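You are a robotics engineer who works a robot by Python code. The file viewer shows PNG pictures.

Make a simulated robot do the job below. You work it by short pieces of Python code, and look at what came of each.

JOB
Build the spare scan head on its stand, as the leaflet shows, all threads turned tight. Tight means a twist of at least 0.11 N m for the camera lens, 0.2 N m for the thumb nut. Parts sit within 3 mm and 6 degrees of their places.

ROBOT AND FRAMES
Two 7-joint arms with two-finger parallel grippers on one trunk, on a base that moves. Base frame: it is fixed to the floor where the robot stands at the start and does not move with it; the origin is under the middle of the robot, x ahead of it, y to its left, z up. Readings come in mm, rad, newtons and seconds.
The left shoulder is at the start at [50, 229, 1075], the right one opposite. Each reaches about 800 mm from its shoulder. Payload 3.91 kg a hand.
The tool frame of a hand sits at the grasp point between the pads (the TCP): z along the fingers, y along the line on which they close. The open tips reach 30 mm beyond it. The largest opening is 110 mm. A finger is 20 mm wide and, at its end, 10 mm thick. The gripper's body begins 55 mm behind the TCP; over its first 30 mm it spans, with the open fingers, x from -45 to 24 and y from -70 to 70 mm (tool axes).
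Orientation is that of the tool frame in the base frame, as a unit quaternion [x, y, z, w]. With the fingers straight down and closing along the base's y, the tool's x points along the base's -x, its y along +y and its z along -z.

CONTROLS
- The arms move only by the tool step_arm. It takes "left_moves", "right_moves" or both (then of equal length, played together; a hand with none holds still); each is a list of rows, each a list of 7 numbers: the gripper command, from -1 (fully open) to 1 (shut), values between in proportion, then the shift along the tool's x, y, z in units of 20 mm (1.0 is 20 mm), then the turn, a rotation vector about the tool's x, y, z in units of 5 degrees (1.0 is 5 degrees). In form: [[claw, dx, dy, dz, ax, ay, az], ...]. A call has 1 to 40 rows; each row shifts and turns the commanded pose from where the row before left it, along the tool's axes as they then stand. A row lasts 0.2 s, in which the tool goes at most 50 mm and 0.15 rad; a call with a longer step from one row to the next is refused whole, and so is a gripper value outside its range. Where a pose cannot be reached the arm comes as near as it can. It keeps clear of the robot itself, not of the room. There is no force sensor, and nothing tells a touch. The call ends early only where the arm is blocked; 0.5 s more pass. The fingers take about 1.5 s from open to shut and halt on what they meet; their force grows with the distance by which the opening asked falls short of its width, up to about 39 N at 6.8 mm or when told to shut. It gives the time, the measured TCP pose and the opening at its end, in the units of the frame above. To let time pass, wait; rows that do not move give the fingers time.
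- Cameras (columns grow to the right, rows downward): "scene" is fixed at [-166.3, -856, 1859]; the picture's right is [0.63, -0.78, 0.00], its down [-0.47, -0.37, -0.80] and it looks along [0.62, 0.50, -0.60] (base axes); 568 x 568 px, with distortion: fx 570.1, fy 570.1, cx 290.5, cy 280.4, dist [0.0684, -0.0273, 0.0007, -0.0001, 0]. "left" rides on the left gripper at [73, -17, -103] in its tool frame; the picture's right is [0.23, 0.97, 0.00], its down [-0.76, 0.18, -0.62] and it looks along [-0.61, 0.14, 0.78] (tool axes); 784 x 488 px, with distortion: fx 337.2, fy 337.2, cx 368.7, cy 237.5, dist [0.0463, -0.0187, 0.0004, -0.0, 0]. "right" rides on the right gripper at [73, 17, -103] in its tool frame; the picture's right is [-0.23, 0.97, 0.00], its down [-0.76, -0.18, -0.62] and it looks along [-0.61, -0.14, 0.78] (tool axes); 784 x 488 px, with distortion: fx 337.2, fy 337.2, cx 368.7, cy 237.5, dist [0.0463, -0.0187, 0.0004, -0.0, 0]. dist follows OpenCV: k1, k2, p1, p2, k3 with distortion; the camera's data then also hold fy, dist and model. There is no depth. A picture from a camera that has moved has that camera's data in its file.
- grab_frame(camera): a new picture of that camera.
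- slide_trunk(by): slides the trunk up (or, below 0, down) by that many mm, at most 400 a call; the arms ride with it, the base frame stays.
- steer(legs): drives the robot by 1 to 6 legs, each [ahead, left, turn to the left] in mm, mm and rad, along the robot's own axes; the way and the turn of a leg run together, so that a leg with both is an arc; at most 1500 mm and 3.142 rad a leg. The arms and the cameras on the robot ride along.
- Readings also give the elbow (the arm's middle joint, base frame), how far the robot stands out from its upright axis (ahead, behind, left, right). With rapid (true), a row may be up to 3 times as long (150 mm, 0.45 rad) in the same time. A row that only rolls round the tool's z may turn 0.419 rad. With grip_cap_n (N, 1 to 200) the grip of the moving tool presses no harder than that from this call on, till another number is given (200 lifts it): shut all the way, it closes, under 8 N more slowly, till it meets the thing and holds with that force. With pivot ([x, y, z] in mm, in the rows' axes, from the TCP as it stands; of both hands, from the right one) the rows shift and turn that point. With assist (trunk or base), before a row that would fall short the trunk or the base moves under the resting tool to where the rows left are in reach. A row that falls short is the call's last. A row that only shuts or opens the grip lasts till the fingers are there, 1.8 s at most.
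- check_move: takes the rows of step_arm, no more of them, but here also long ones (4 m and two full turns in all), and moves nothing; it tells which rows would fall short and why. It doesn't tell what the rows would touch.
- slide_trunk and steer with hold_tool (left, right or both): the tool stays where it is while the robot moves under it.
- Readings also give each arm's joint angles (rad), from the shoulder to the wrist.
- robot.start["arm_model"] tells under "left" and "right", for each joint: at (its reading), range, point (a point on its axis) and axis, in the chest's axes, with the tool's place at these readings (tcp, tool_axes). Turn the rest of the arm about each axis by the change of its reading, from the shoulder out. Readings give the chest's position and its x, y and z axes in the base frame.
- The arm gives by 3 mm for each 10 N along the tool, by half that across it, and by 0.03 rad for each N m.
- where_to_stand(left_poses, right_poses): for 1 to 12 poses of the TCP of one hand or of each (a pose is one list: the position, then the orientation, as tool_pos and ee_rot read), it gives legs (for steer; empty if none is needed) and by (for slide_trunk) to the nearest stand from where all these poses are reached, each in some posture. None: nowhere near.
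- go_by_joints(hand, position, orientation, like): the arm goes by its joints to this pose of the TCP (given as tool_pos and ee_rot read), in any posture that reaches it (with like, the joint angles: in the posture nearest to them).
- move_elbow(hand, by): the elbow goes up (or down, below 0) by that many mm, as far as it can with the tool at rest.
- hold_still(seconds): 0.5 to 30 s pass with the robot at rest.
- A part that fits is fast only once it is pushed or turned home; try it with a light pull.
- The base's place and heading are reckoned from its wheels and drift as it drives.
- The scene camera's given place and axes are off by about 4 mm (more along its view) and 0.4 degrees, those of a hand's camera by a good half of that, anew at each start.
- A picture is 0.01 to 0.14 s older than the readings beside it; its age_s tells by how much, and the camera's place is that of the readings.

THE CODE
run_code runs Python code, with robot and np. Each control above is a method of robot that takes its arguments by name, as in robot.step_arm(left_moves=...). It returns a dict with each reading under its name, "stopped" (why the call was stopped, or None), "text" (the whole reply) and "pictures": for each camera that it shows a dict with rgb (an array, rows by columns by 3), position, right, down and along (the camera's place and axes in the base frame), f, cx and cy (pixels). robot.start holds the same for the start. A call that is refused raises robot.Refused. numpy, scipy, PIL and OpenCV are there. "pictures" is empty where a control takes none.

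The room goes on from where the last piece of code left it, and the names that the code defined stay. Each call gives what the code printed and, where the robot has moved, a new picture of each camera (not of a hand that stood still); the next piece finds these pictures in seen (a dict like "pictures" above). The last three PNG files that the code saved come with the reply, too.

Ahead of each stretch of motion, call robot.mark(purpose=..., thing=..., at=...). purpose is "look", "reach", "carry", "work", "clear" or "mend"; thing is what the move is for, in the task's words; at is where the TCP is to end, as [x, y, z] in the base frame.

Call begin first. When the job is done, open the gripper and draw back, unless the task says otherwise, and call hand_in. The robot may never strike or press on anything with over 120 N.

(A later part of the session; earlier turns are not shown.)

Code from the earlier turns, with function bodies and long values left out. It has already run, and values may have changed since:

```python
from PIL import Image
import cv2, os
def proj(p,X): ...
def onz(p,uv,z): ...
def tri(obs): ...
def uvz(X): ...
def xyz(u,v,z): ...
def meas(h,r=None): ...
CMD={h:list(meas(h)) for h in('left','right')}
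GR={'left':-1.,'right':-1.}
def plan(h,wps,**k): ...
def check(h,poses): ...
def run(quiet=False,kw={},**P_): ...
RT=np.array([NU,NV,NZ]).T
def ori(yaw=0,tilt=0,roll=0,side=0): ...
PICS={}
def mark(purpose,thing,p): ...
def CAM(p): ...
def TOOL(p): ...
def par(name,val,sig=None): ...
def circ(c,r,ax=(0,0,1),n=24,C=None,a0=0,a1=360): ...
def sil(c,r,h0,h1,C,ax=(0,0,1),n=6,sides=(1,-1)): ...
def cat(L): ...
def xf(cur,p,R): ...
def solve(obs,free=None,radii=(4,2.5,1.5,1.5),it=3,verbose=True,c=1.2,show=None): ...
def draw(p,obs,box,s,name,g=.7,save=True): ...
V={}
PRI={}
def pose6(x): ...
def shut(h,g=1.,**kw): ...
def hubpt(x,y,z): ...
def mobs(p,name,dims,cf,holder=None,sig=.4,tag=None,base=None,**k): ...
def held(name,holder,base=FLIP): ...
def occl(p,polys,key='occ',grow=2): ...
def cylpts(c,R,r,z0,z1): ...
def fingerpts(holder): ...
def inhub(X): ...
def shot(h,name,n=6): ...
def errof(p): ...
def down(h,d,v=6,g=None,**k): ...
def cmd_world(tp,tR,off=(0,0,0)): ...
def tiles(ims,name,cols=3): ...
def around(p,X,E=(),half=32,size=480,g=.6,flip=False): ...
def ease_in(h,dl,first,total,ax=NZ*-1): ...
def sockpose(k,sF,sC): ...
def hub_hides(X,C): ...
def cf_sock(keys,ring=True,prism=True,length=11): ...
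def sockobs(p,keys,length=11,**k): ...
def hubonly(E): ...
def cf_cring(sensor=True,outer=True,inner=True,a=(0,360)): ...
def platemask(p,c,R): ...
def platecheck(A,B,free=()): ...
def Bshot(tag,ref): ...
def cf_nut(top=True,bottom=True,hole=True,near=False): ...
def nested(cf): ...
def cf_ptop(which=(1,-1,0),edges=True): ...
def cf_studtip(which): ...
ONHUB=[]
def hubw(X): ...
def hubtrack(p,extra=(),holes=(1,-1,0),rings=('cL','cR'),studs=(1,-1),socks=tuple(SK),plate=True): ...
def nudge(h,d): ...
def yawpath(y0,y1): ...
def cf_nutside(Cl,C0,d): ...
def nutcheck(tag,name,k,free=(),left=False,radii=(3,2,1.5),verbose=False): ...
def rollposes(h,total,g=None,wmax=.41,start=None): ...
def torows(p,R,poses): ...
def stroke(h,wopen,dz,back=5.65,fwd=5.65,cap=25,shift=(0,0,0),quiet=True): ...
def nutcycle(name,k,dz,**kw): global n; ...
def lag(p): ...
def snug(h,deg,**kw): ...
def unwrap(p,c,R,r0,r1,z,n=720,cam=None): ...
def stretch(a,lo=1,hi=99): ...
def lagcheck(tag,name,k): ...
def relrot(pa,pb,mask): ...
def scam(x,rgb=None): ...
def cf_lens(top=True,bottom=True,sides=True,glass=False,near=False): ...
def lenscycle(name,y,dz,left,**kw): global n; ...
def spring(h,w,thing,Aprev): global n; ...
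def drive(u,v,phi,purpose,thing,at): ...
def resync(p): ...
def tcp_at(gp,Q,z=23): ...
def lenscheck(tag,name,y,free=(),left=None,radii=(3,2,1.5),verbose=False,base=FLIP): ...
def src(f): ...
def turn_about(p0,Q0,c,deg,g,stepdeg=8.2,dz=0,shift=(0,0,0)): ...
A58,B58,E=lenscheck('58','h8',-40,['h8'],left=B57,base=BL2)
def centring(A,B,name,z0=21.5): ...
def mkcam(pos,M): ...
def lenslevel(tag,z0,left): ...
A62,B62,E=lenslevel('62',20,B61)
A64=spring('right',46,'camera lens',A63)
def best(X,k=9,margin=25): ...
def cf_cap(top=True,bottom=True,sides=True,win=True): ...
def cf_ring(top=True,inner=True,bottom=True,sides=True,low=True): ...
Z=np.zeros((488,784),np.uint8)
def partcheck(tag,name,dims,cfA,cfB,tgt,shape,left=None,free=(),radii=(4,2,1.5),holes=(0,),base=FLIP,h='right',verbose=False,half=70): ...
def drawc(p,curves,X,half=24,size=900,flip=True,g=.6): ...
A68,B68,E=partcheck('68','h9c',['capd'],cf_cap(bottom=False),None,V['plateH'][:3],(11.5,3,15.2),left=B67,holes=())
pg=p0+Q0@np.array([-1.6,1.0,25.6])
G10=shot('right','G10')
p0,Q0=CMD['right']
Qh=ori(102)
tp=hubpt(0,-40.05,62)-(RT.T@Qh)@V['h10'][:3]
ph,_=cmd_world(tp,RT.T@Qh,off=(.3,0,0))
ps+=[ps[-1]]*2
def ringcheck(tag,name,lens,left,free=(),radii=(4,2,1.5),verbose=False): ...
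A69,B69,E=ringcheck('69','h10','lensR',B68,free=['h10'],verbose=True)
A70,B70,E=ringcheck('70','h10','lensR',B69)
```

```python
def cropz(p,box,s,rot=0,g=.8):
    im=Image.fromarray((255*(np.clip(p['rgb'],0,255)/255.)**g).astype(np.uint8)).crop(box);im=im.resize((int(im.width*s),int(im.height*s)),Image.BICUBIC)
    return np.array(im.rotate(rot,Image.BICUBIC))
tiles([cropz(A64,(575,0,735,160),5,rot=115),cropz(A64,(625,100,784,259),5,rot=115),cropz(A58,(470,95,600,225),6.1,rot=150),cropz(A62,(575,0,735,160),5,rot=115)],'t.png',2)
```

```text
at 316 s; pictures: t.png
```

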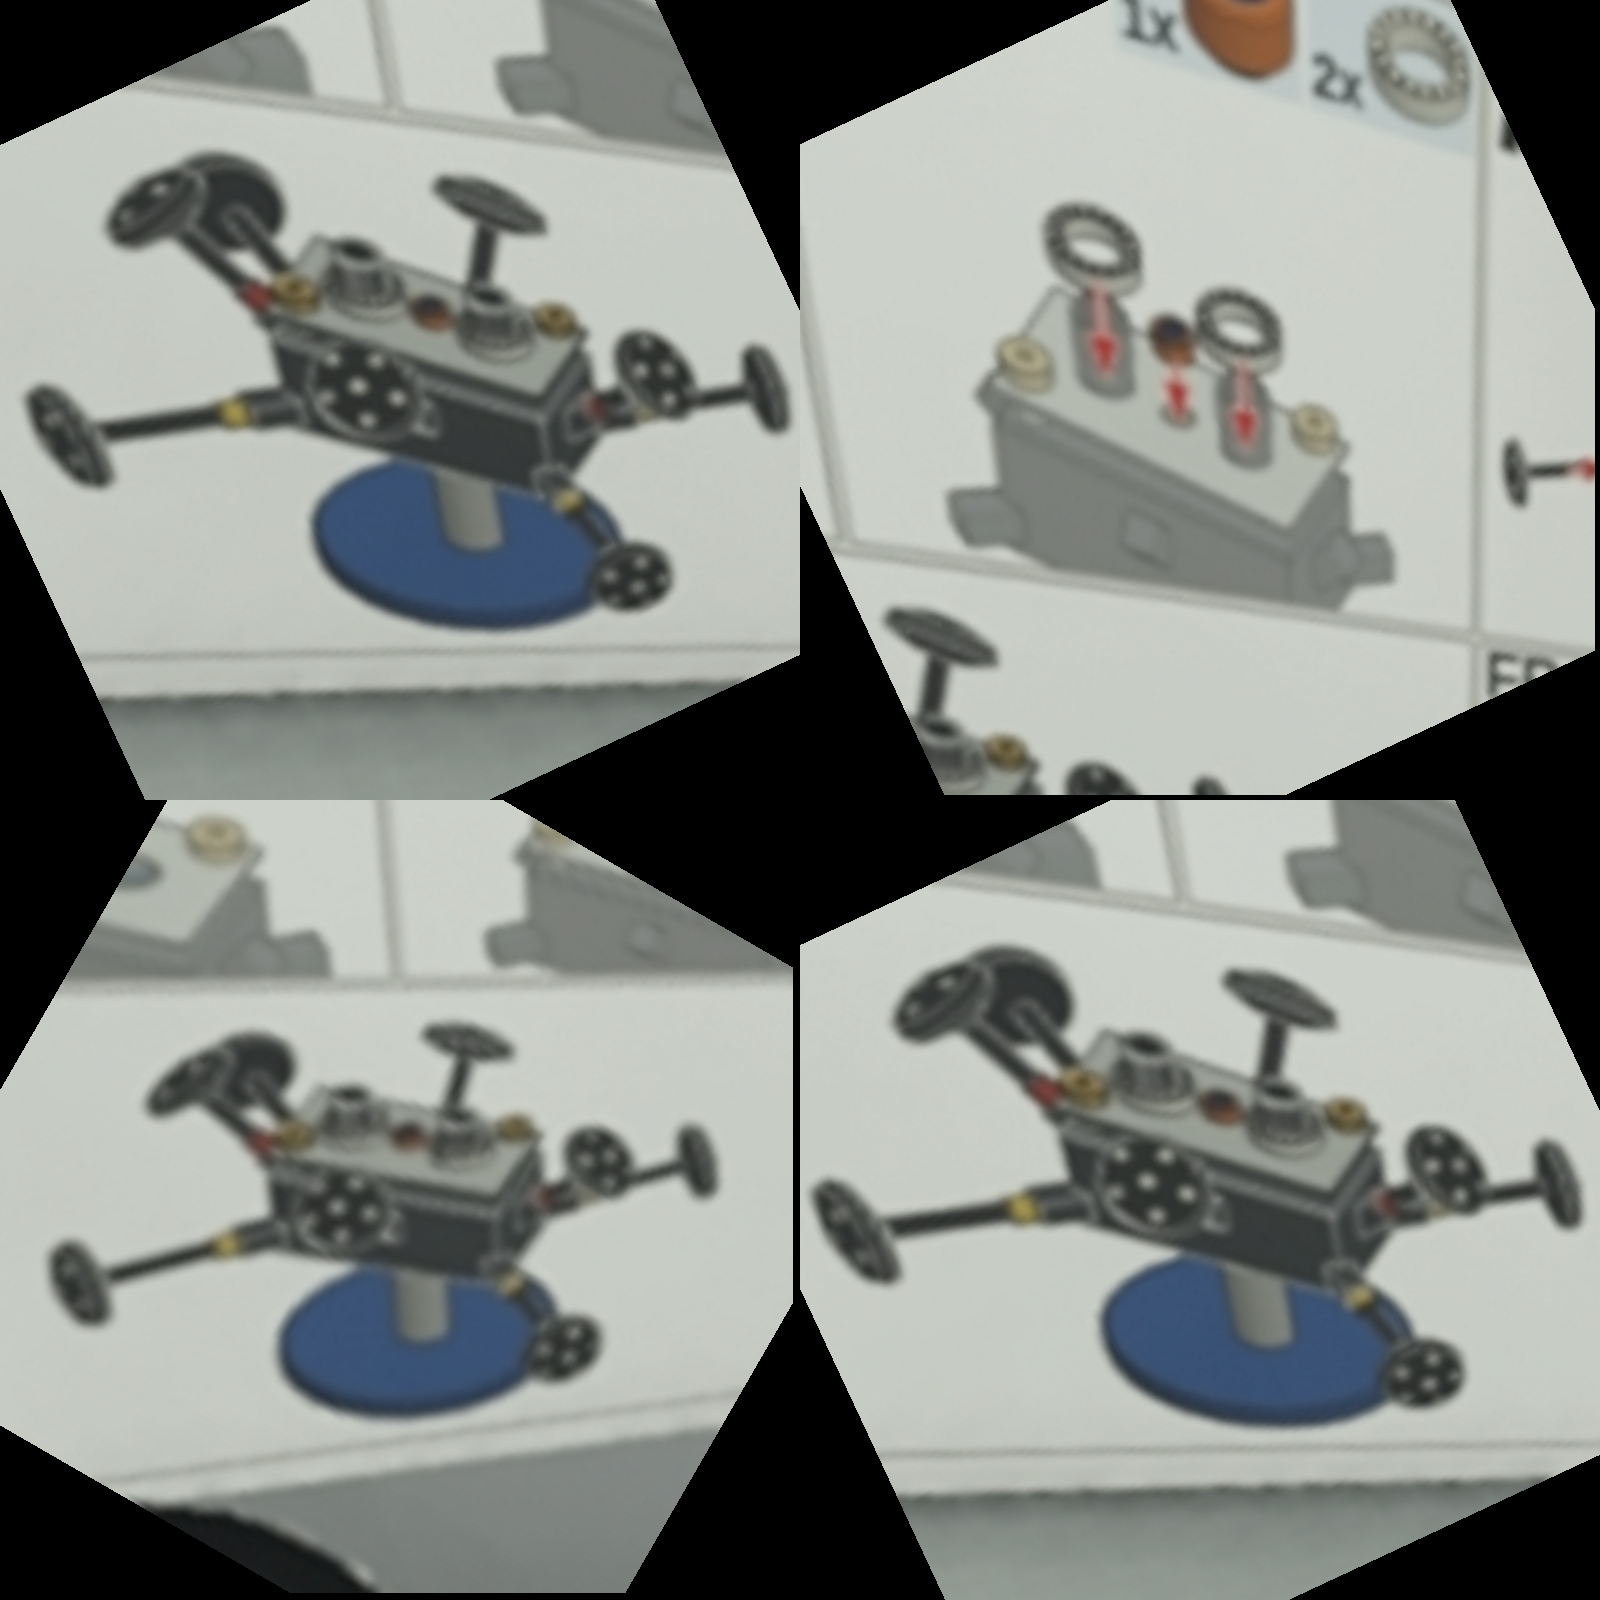

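```python
r=run(right=plan('right',[(CMD['right'][0]+xyz(-.2,-.1,-18),CMD['right'][1],1)],v=6))
e=(meas('right')[0]-CMD['right'][0])[2]
if e<2.2:
    run(right=plan('right',[(CMD['right'][0]+xyz(0,0,-15.5),CMD['right'][1],1)],v=4))
A71,B71,E=ringcheck('71','h10','lensR',B70);n=72
```

```text
right t 317.3 uvz [ 789.82  125.21 1091.3 ] err [ 1.24 -0.22 -0.81] rot err deg [ 0.08 -0.08  0.21] w 43.9 q [2.159, 0.129, -1.646, 1.426, 2.147, -1.658, -0.145] elbow [ 790.77 -172.71 1246.9 ] chest z 1074.9
right t 318.6 uvz [ 789.04  124.68 1080.3 ] err [ 0.45 -0.75  3.69] rot err deg [ 0.16 -0.01  0.29] w 43.9 q [2.14, 0.134, -1.653, 1.456, 2.128, -1.635, -0.129] elbow [ 793.38 -174.99 1240.4 ] chest z 1075.1
71 ring vs lens foot [-0.45  0.38  1.78] axis [-0.51  0.32] in hand [ 0.85 -0.1  31.8   0.1   0.3   0.  ] err [0.62 0.44 3.64] [-0.05 -0.35 -0.32] w 43.9 q7 -0.129
at 319 s; pictures: scene, right, t.png
```

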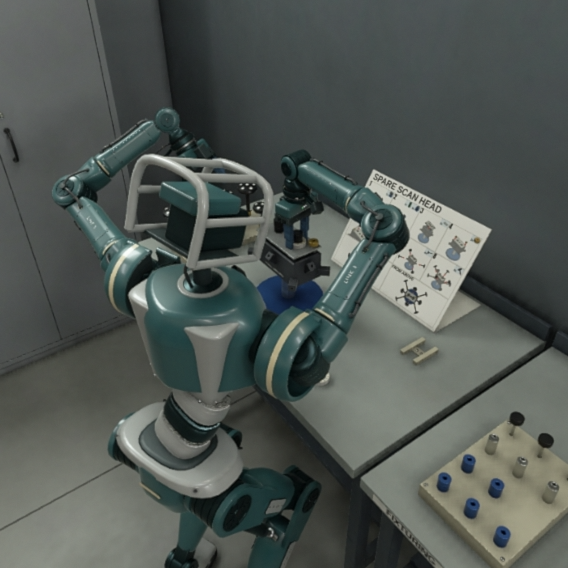

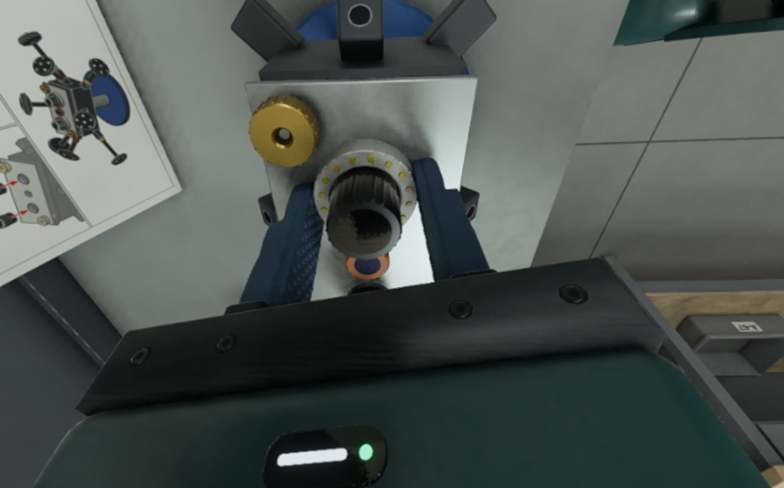

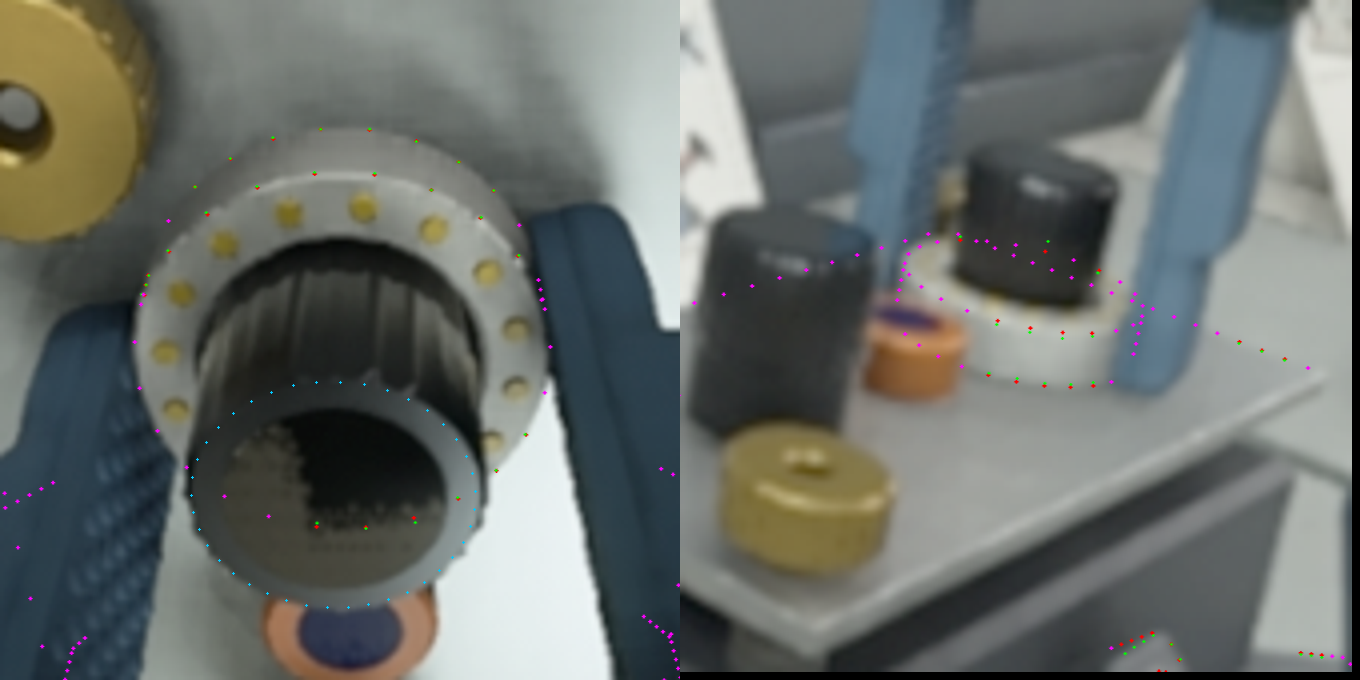

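```python
mark('work','ring light',CMD['right'][0]-[0,0,4])
down('right',4,v=3)
A72,B72,E=ringcheck('72','h10','lensR',B71)
down('right',-9.4,v=5)
A73,B73,E=ringcheck('73','h10','lensR',B72);n=74
```

```text
right t 319.5 uvz [ 789.06  124.58 1080.3 ] err [ 0.48 -0.85  7.69] rot err deg [ 0.24 -0.09  0.29] w 43.9 q [2.138, 0.136, -1.651, 1.456, 2.124, -1.634, -0.129] elbow [ 793.38 -176.45 1238.5 ] chest z 1075.5
72 ring vs lens foot [-0.09  0.    1.82] axis [-0.54  0.25] in hand [ 0.85 -0.1  31.8   0.1   0.3   0.  ] err [0.96 0.03 7.67] [ 0.03 -0.38 -0.31] w 43.9 q7 -0.129
right t 320.6 uvz [ 789.13  124.71 1080.3 ] err [ 0.55 -0.72 -1.71] rot err deg [0.08 0.08 0.37] w 43.9 q [2.136, 0.136, -1.648, 1.456, 2.124, -1.639, -0.127] elbow [ 795.1  -174.82 1242.5 ] chest z 1073.2
73 ring vs lens foot [-0.09  0.04  1.78] axis [-0.45  0.36] in hand [ 0.85 -0.1  31.8   0.1   0.3   0.  ] err [ 1.01  0.12 -1.77] [-0.09 -0.3  -0.28] w 43.9 q7 -0.127
at 321 s; pictures: scene, t.png
```

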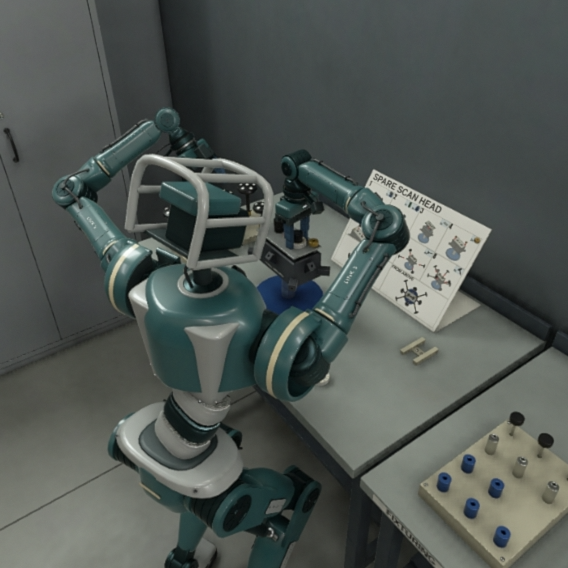

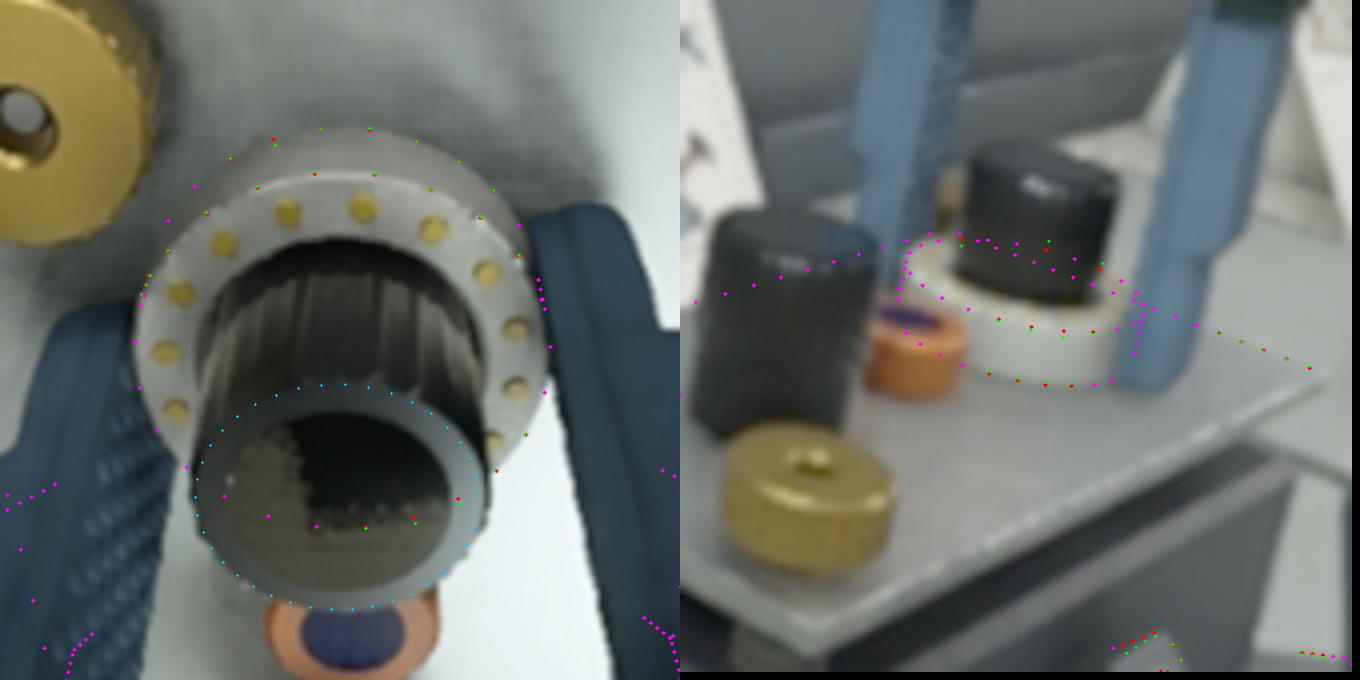

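```python
ONHUB.append(cylpts(np.array([0,-40,19.6]),np.eye(3),23,0,12))
X=np.array([800,540,900.]);L=best(X,40,margin=10);print([(nm,round(d),round(el)) for d,nm,el in L])
print(uvz(CAM(PICS['L1'])['position']) if False else CAM(PICS['L1'])['position'])
Image.fromarray(cropz(PICS['L1'],(0,0,784,488),2,g=.7)).save('t.png')
Image.fromarray(cropz(B73,(0,0,784,488),2,g=.7)).save('t2.png')
```

```text
[('A38', 326, 41), ('L1', 537, 59), ('A57', 593, 28)]
[ 652.73  261.93 1421.55]
at 321 s; pictures: t.png, t2.png
```

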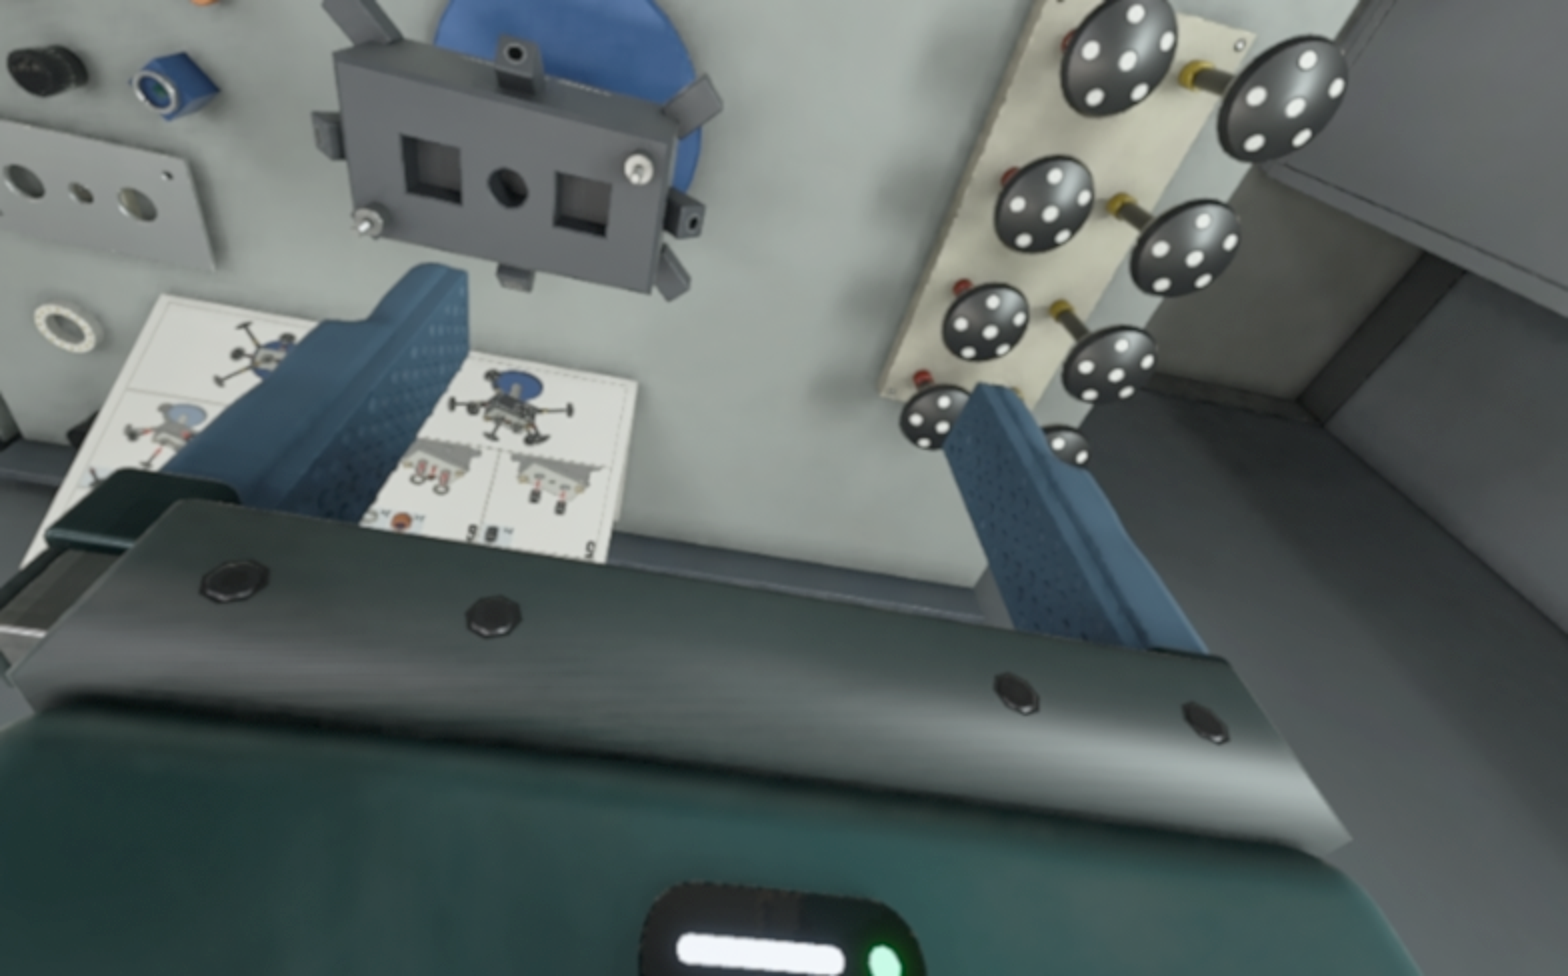

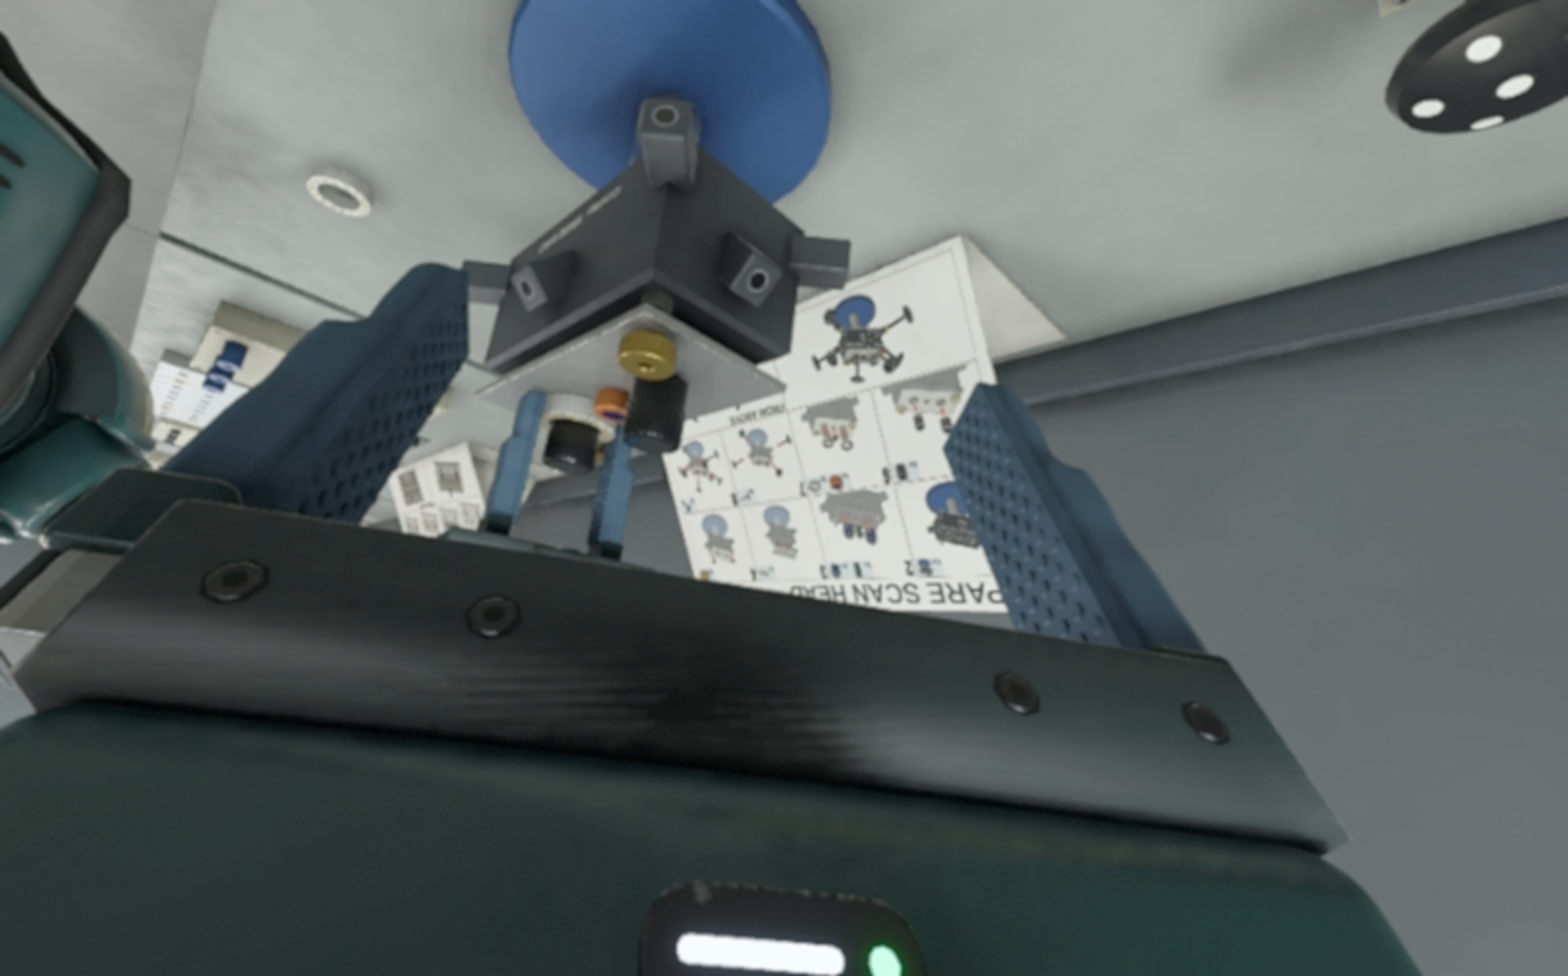

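```python
for X in([680,490,900.],[680,585,930.],[770,490,900.],[950,490,900.],[950,585,930.]):
    print(X,[(nm,round(d),round(el)) for d,nm,el in best(np.array(X),40,margin=5)])
Image.fromarray(cropz(PICS['A38'],(0,0,784,488),2,g=.7)).save('t.png')
Image.fromarray(cropz(PICS['A1'],(0,0,784,488),2,g=.7)).save('t2.png')
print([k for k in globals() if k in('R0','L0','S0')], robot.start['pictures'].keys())
Image.fromarray(cropz(robot.start['pictures']['left'],(0,0,784,488),2,g=.7)).save('t3.png')
```

```text
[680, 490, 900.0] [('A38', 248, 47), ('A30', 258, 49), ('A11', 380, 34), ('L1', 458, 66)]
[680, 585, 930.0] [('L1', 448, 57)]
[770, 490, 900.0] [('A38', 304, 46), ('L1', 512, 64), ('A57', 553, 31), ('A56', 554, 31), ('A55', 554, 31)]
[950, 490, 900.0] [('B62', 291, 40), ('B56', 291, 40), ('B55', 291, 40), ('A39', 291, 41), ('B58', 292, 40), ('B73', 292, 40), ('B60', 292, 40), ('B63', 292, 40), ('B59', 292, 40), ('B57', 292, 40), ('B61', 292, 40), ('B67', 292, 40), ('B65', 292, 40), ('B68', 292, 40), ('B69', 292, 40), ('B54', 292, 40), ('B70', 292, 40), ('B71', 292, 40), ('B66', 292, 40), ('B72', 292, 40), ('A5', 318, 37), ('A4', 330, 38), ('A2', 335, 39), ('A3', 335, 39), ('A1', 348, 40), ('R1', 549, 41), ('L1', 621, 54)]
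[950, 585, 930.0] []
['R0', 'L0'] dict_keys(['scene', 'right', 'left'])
at 321 s; pictures: t.png, t2.png, t3.png
```

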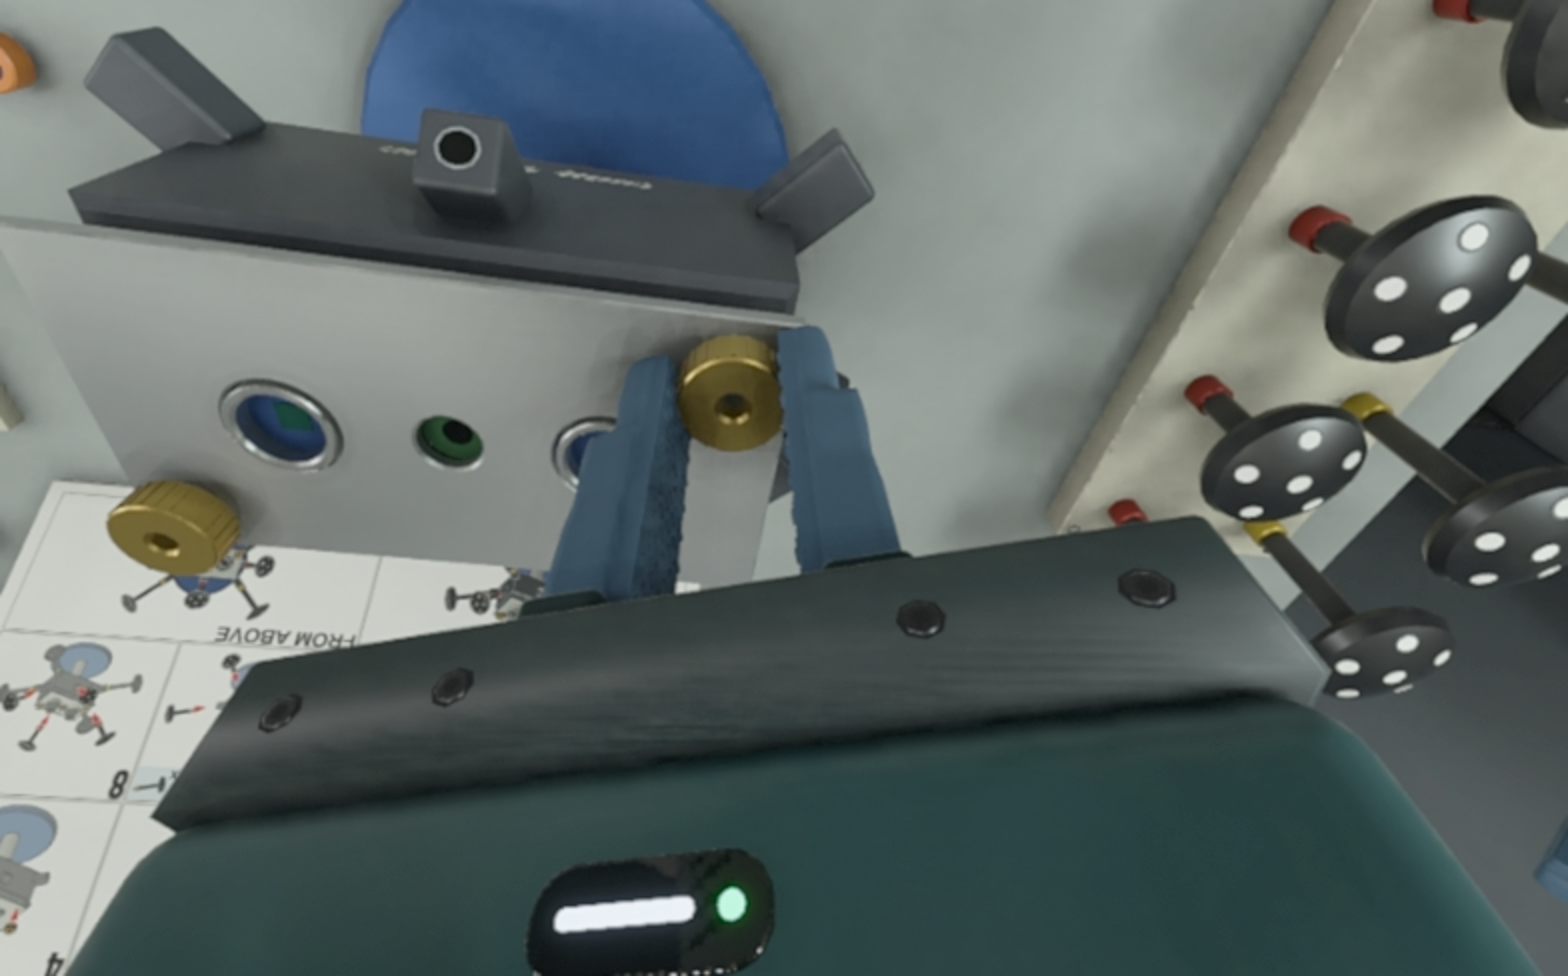

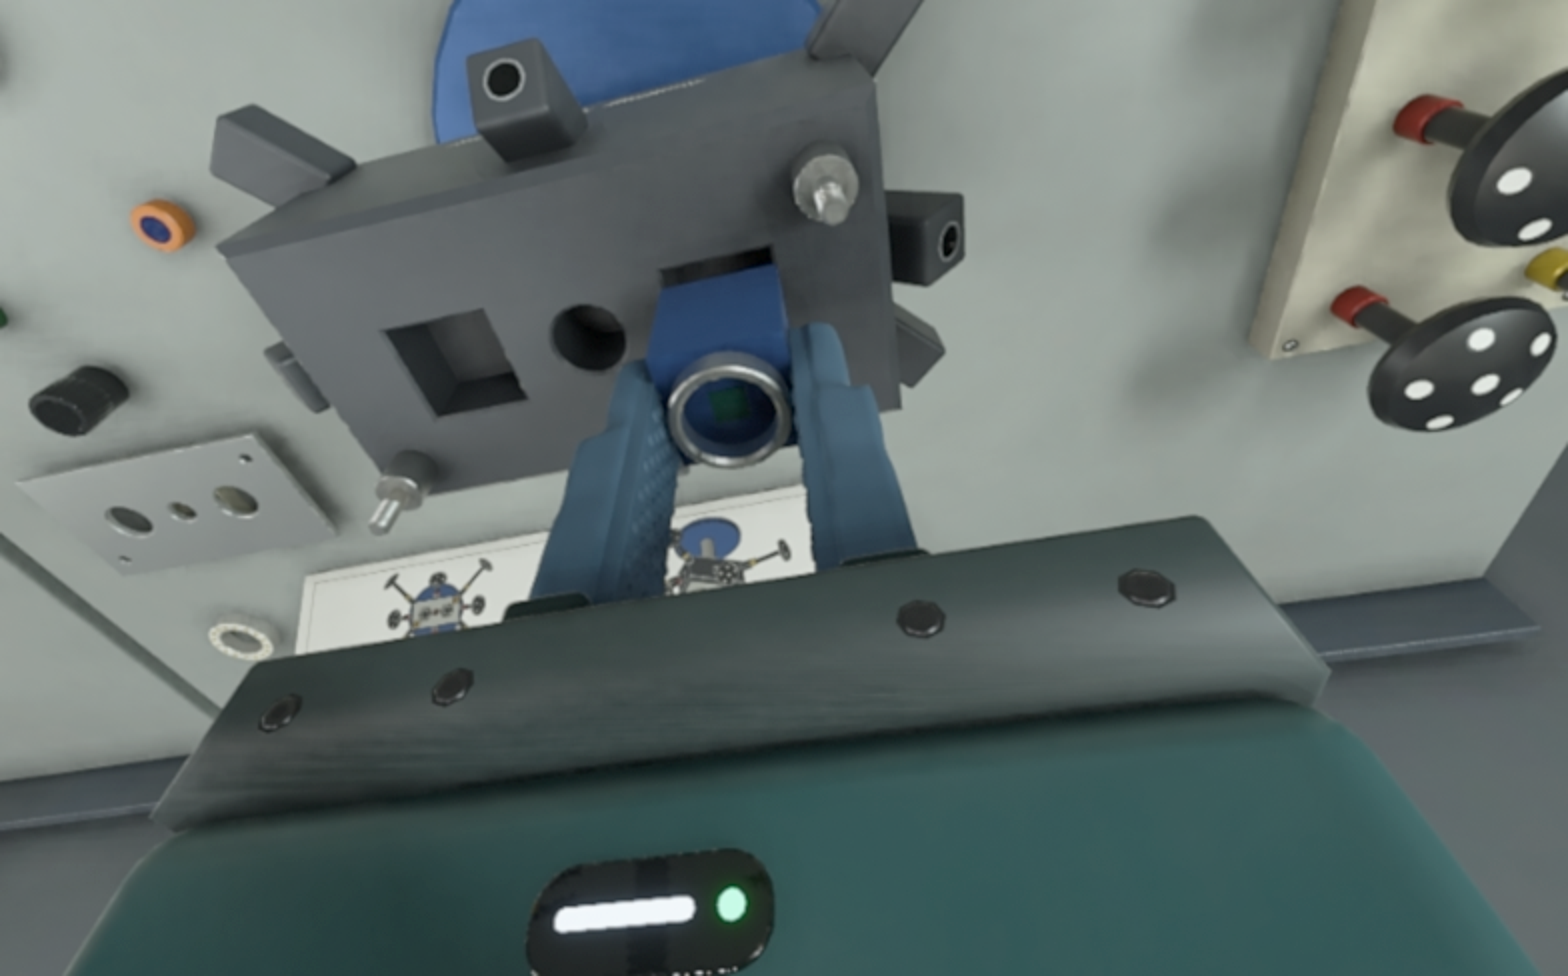

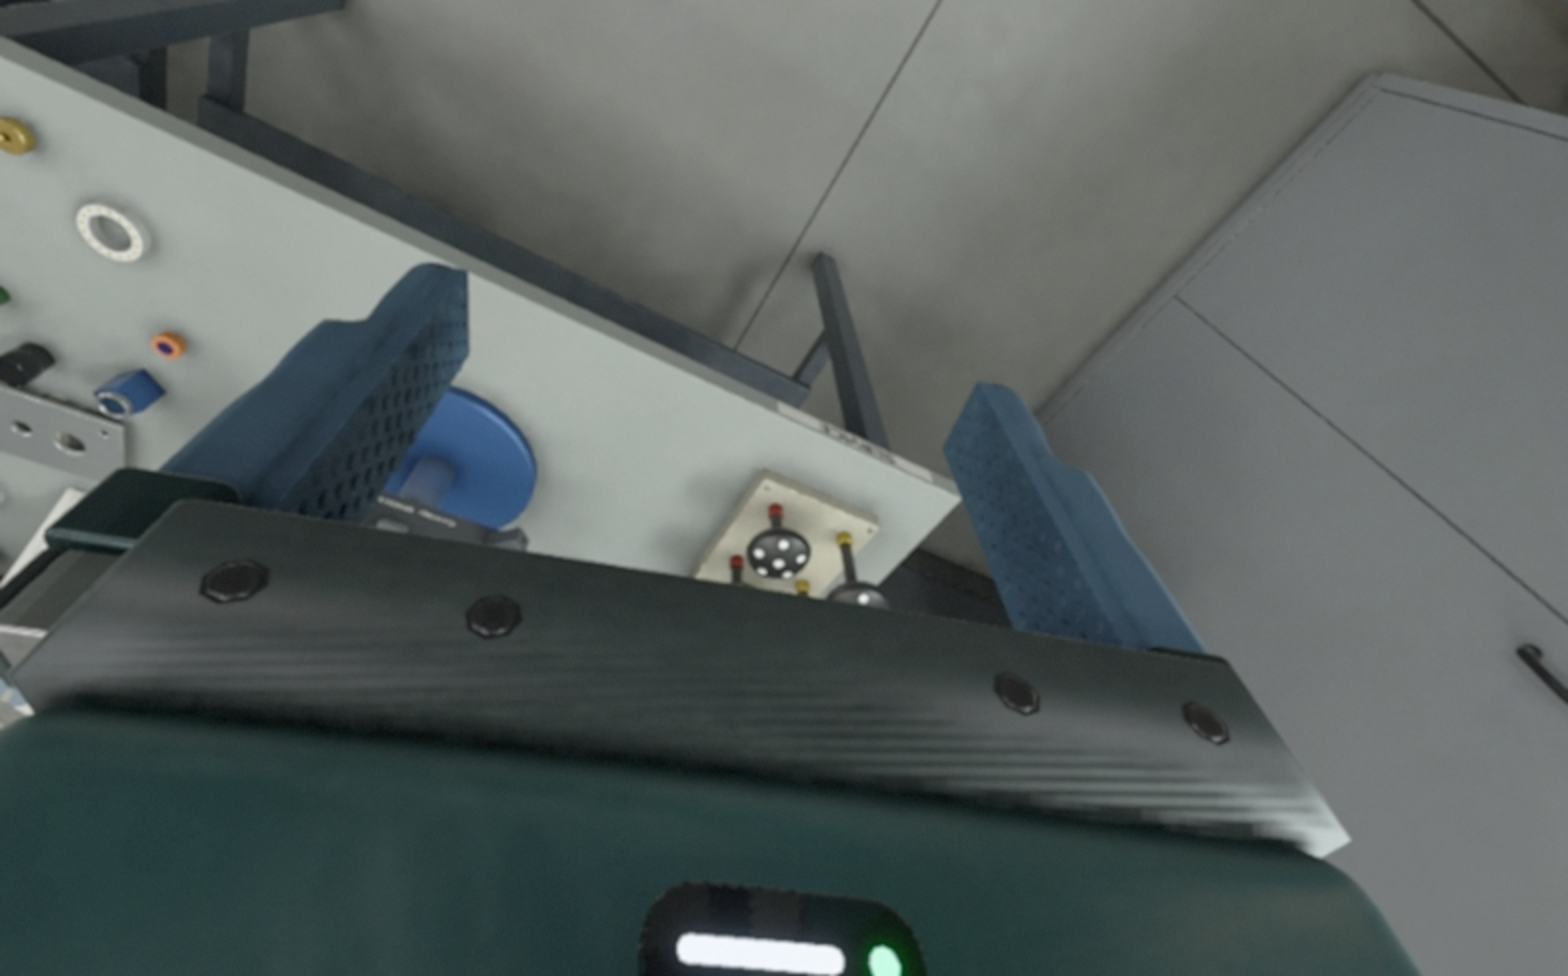

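```python
cL1,cA38,cA1=[CAM(PICS[k]) for k in('L1','A38','A1')]
H=lambda x,y:np.array([x/2-.25,y/2-.25])
T={'r2':[(cL1,H(1010,178)),(cA38,H(1318,228))],'r3':[(cL1,H(962,288)),(cA38,H(1207,393)),(cA1,H(1425,118))],'r4':[(cL1,H(922,379)),(cA38,H(1127,513)),(cA1,H(1358,304))],
'y3':[(cL1,H(1058,310)),(cA38,H(1362,408))],'y4':[(cA38,H(1262,532)),(cA1,H(1548,268))],'S2':[(cL1,H(1050,213)),(cA38,H(1455,301))],'S3':[(cL1,H(990,328)),(cA38,H(1300,484))],'Y3':[(cL1,H(1116,375)),(cA38,H(1545,553))]}
for k,o in T.items(): print(k,*tri(o))
for k,uv,z in(('S1',H(1128,61),944),('Y1',H(1296,107),985),('Y2',H(1194,259),985),('y1',H(1194,75),866),('y2',H(1119,207),866)): print(k,onz(cL1,uv,z))
print('S4',onz(cA1,H(1485,384),944),'Y4',onz(cA38,H(1394,678),985))
```

```text
r2 [748.71 496.51 875.55] [array([-0.6,  1. ]), array([ 1.2, -1.7])]
r3 [838.38 500.98 870.98] [array([-0.6,  0.7]), array([ 1.6, -1. ]), array([-0.7,  0.2])]
r4 [929.73 505.2  866.96] [array([-0.3,  0.2]), array([ 1.7, -0.3]), array([-1.5,  0.6])]
y3 [839.94 593.44 865.5 ] [array([-0.4,  0.5]), array([ 0.8, -0.8])]
y4 [899.83 544.61 910.5 ] [array([0., 0.]), array([-0.,  0.])]
S2 [751.2  503.68 945.36] [array([-0.7,  1.1]), array([ 1.7, -2. ])]
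S3 [838.45 502.02 947.04] [array([-1.2,  1.2]), array([ 2.3, -1.9])]
Y3 [841.49 596.4  975.29] [array([-1. ,  1.1]), array([ 2.2, -1.7])]
S1 [659.8  503.88 944.  ]
Y1 [658.22 588.17 985.  ]
Y2 [747.56 588.86 985.  ]
y1 [658.31 593.25 866.  ]
y2 [749.77 594.35 866.  ]
S4 [930.97 507.07 944.  ] Y4 [922.71 579.38 985.  ]
at 321 s; pictures: none, as the robot has not moved
```

```python
def cf_mark(collar=True,stem=True,head=True,smax=1e9,pin=False):
    """origin: underside of collar. d: collar dia, collar height, stem dia, head dia, rim thickness, dome height, pin dia, pin length ; L: height of the rim's underside"""
    def cf(Cl,C0,d,Lh):
        L=[];h=Lh[0]
        if collar:
            L+=[sil((0,0,0),d[0]/2,1,d[1]-1,Cl,n=4)]
            if C0[2]>0: L+=[circ((0,0,0),d[0]/2,n=7,C=Cl,a0=-65,a1=65)]
            if C0[2]>d[1]: L+=[circ((0,0,d[1]),d[0]/2,n=5,C=Cl,a0=-60,a1=60)] if False else []
        if stem:
            D=np.hypot(C0[0],C0[1]);hid=max(0,(C0[2]-h)/max(D-30,1)*34)
            top=min(h-hid-2,smax)
            if top>d[1]+8: L+=[sil((0,0,0),d[2]/2,d[1]+6,top,Cl,n=8)]
        if head:
            if C0[2]>h+d[4]: L+=[circ((0,0,h),d[3]/2,n=12,C=Cl,a0=-70,a1=70),circ((0,0,h+d[4]),d[3]/2,n=8,C=Cl,a0=100,a1=135),circ((0,0,h+d[4]),d[3]/2,n=8,C=Cl,a0=225,a1=260)]
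            elif C0[2]<h: L+=[circ((0,0,h),d[3]/2,n=12,C=Cl,a0=100,a1=260),circ((0,0,h+d[4]),d[3]/2,n=10,C=Cl,a0=-70,a1=70)]
        if pin: L+=[sil((0,0,0),d[6]/2,-d[7]+2,-4,Cl,n=6)]
        return cat(L)
    return cf
par('md',[15,9,10,60,5,6,8,15],[2,3,2,3,3,1e-5,1e-5,1e-5]);par('LS',[74],[8]);par('LY',[112],[8])
par('rack',[794,548.7,860,0,0,.7],[5,5,3,1e-5,1e-5,1]);par('pitch',[90,90],[.5,.5])
def at_slot(cf,i,row):
    def f(Cl,C0,pt,*d):
        c=np.array([(i-2.5)*pt[0],(.5 if row=='Y' else -.5)*pt[1],0]);return xf(cf(Cl-c,C0-c,*d),c,np.eye(3))
    return f
def slot(k):
    c,R=pose6(V['rack']);return c+R@np.array([(int(k[1])-2.5)*V['pitch'][0],(.5 if k[0]=='Y' else -.5)*V['pitch'][1],0])
def rackobs(p,keys,**k): return [mobs(p,'rack',['pitch','md','L'+q[0]],at_slot(cf_mark(**k),int(q[1]),q[0]),tag=q,occ=Z) for q in keys]
E=rackobs(PICS['A38'],['S2','S3','Y3','Y4'])+rackobs(PICS['A1'],['S3','S4'])+rackobs(PICS['L1'],['Y1','Y2','Y3'])+rackobs(PICS['L1'],['S1','S2','S3'],collar=False,stem=False)
for o in E: o.assoc(.5)
tiles([draw(PICS['A38'],E,(560,0,784,360),3,'',save=False),draw(PICS['L1'],E,(440,0,700,270),3,'',save=False)],'t.png',2)
```

```text
at 321 s; pictures: t.png
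```

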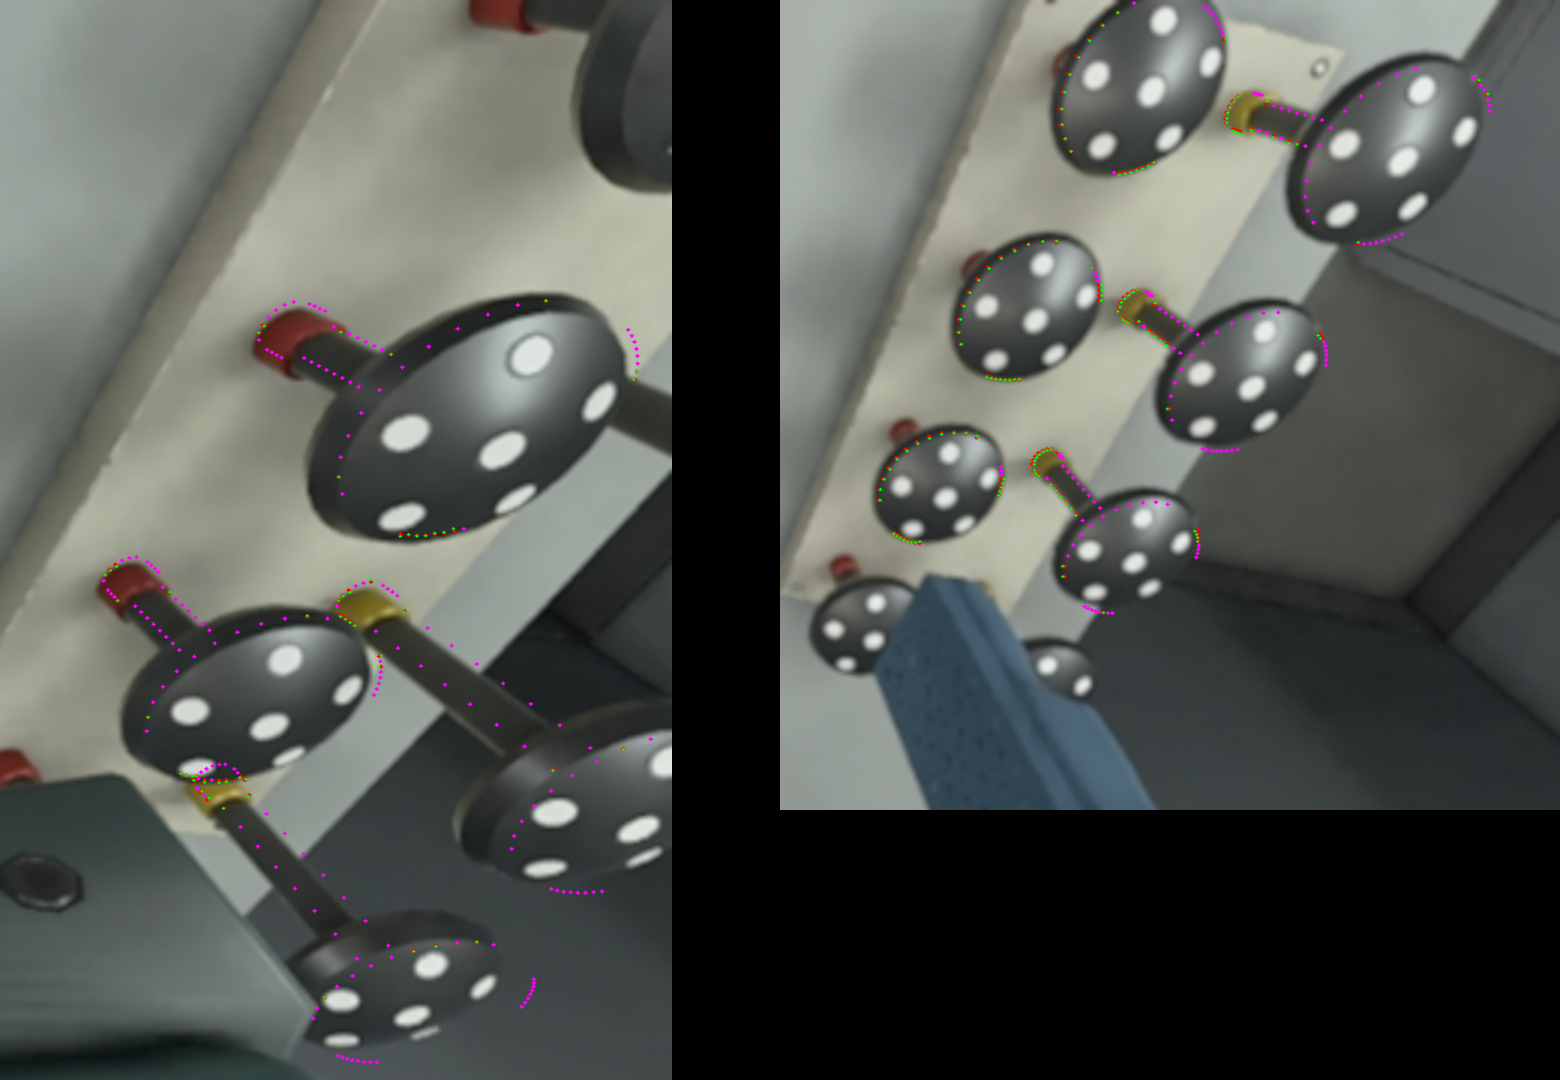

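```python
V['LS'][0]=67;V['LY'][0]=100;V['md'][4]=9;V['rack'][5]=0.3
for k in('LS','LY'): PRI[k][0][0]=V[k][0]
PRI['md'][0][4]=9
for k in('A38','A1'): PRI['d_'+k]=(V['d_'+k].copy(),np.array([.5,.5,.5,.2,.2,.5]))
E=rackobs(PICS['A38'],['S2','S3','Y3','Y4'])+rackobs(PICS['A1'],['S3','S4'])+rackobs(PICS['L1'],['Y1','Y2','Y3'])+rackobs(PICS['L1'],['S1','S2','S3'],collar=False,stem=False)
solve(E,free=['rack','pitch','md','LS','LY','d_A38','d_A1'],radii=(5,4,3,2,1.5))
tiles([draw(PICS['A38'],E,(560,0,784,360),3,'',save=False),draw(PICS['L1'],E,(440,0,700,270),3,'',save=False),draw(PICS['A1'],E,(640,0,784,250),3,'',save=False)],'t.png',3)
for k in('S1','S4','Y1','Y4'): print(k,slot(k))
```

```text
LS [63.69] +- [0.29]
LY [95.72] +- [0.29]
d_A1 [-0.06  0.34  0.2   0.01  0.05 -0.04] +- [0.41 0.36 0.43 0.08 0.06 0.06]
d_A38 [0.12 0.21 0.25 0.05 0.07 1.44] +- [0.31 0.29 0.4  0.07 0.05 0.05]
md [17.24  8.98 12.58 62.3  11.53  6.    8.   15.  ] +- [0.1  3.   0.07 0.2  0.23 0.   0.   0.  ]
pitch [90.37 90.42] +- [0.19 0.23]
rack [794.28 550.4  860.79   0.     0.     0.77] +- [0.29 0.58 1.17 0.   0.   0.04]
A38/S2 n59 0.44; A38/S3 n59 0.44; A38/Y3 n48 0.79; A38/Y4 n47 0.42; A1/S3 n49 0.30; A1/S4 n59 0.37; L1/Y1 n59 0.41; L1/Y2 n59 0.55; L1/Y3 n59 0.48; L1/S1 n21 0.47; L1/S2 n28 0.45; L1/S3 n28 0.38
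S1 [659.35 503.38 860.79]
S4 [930.42 507.02 860.79]
Y1 [658.14 593.79 860.79]
Y4 [929.21 597.43 860.79]
at 321 s; pictures: none, as the robot has not moved
```

View /tmp/nonexistent_placeholder

```text
The path /tmp/nonexistent_placeholder does not exist. Please provide a valid path.
```

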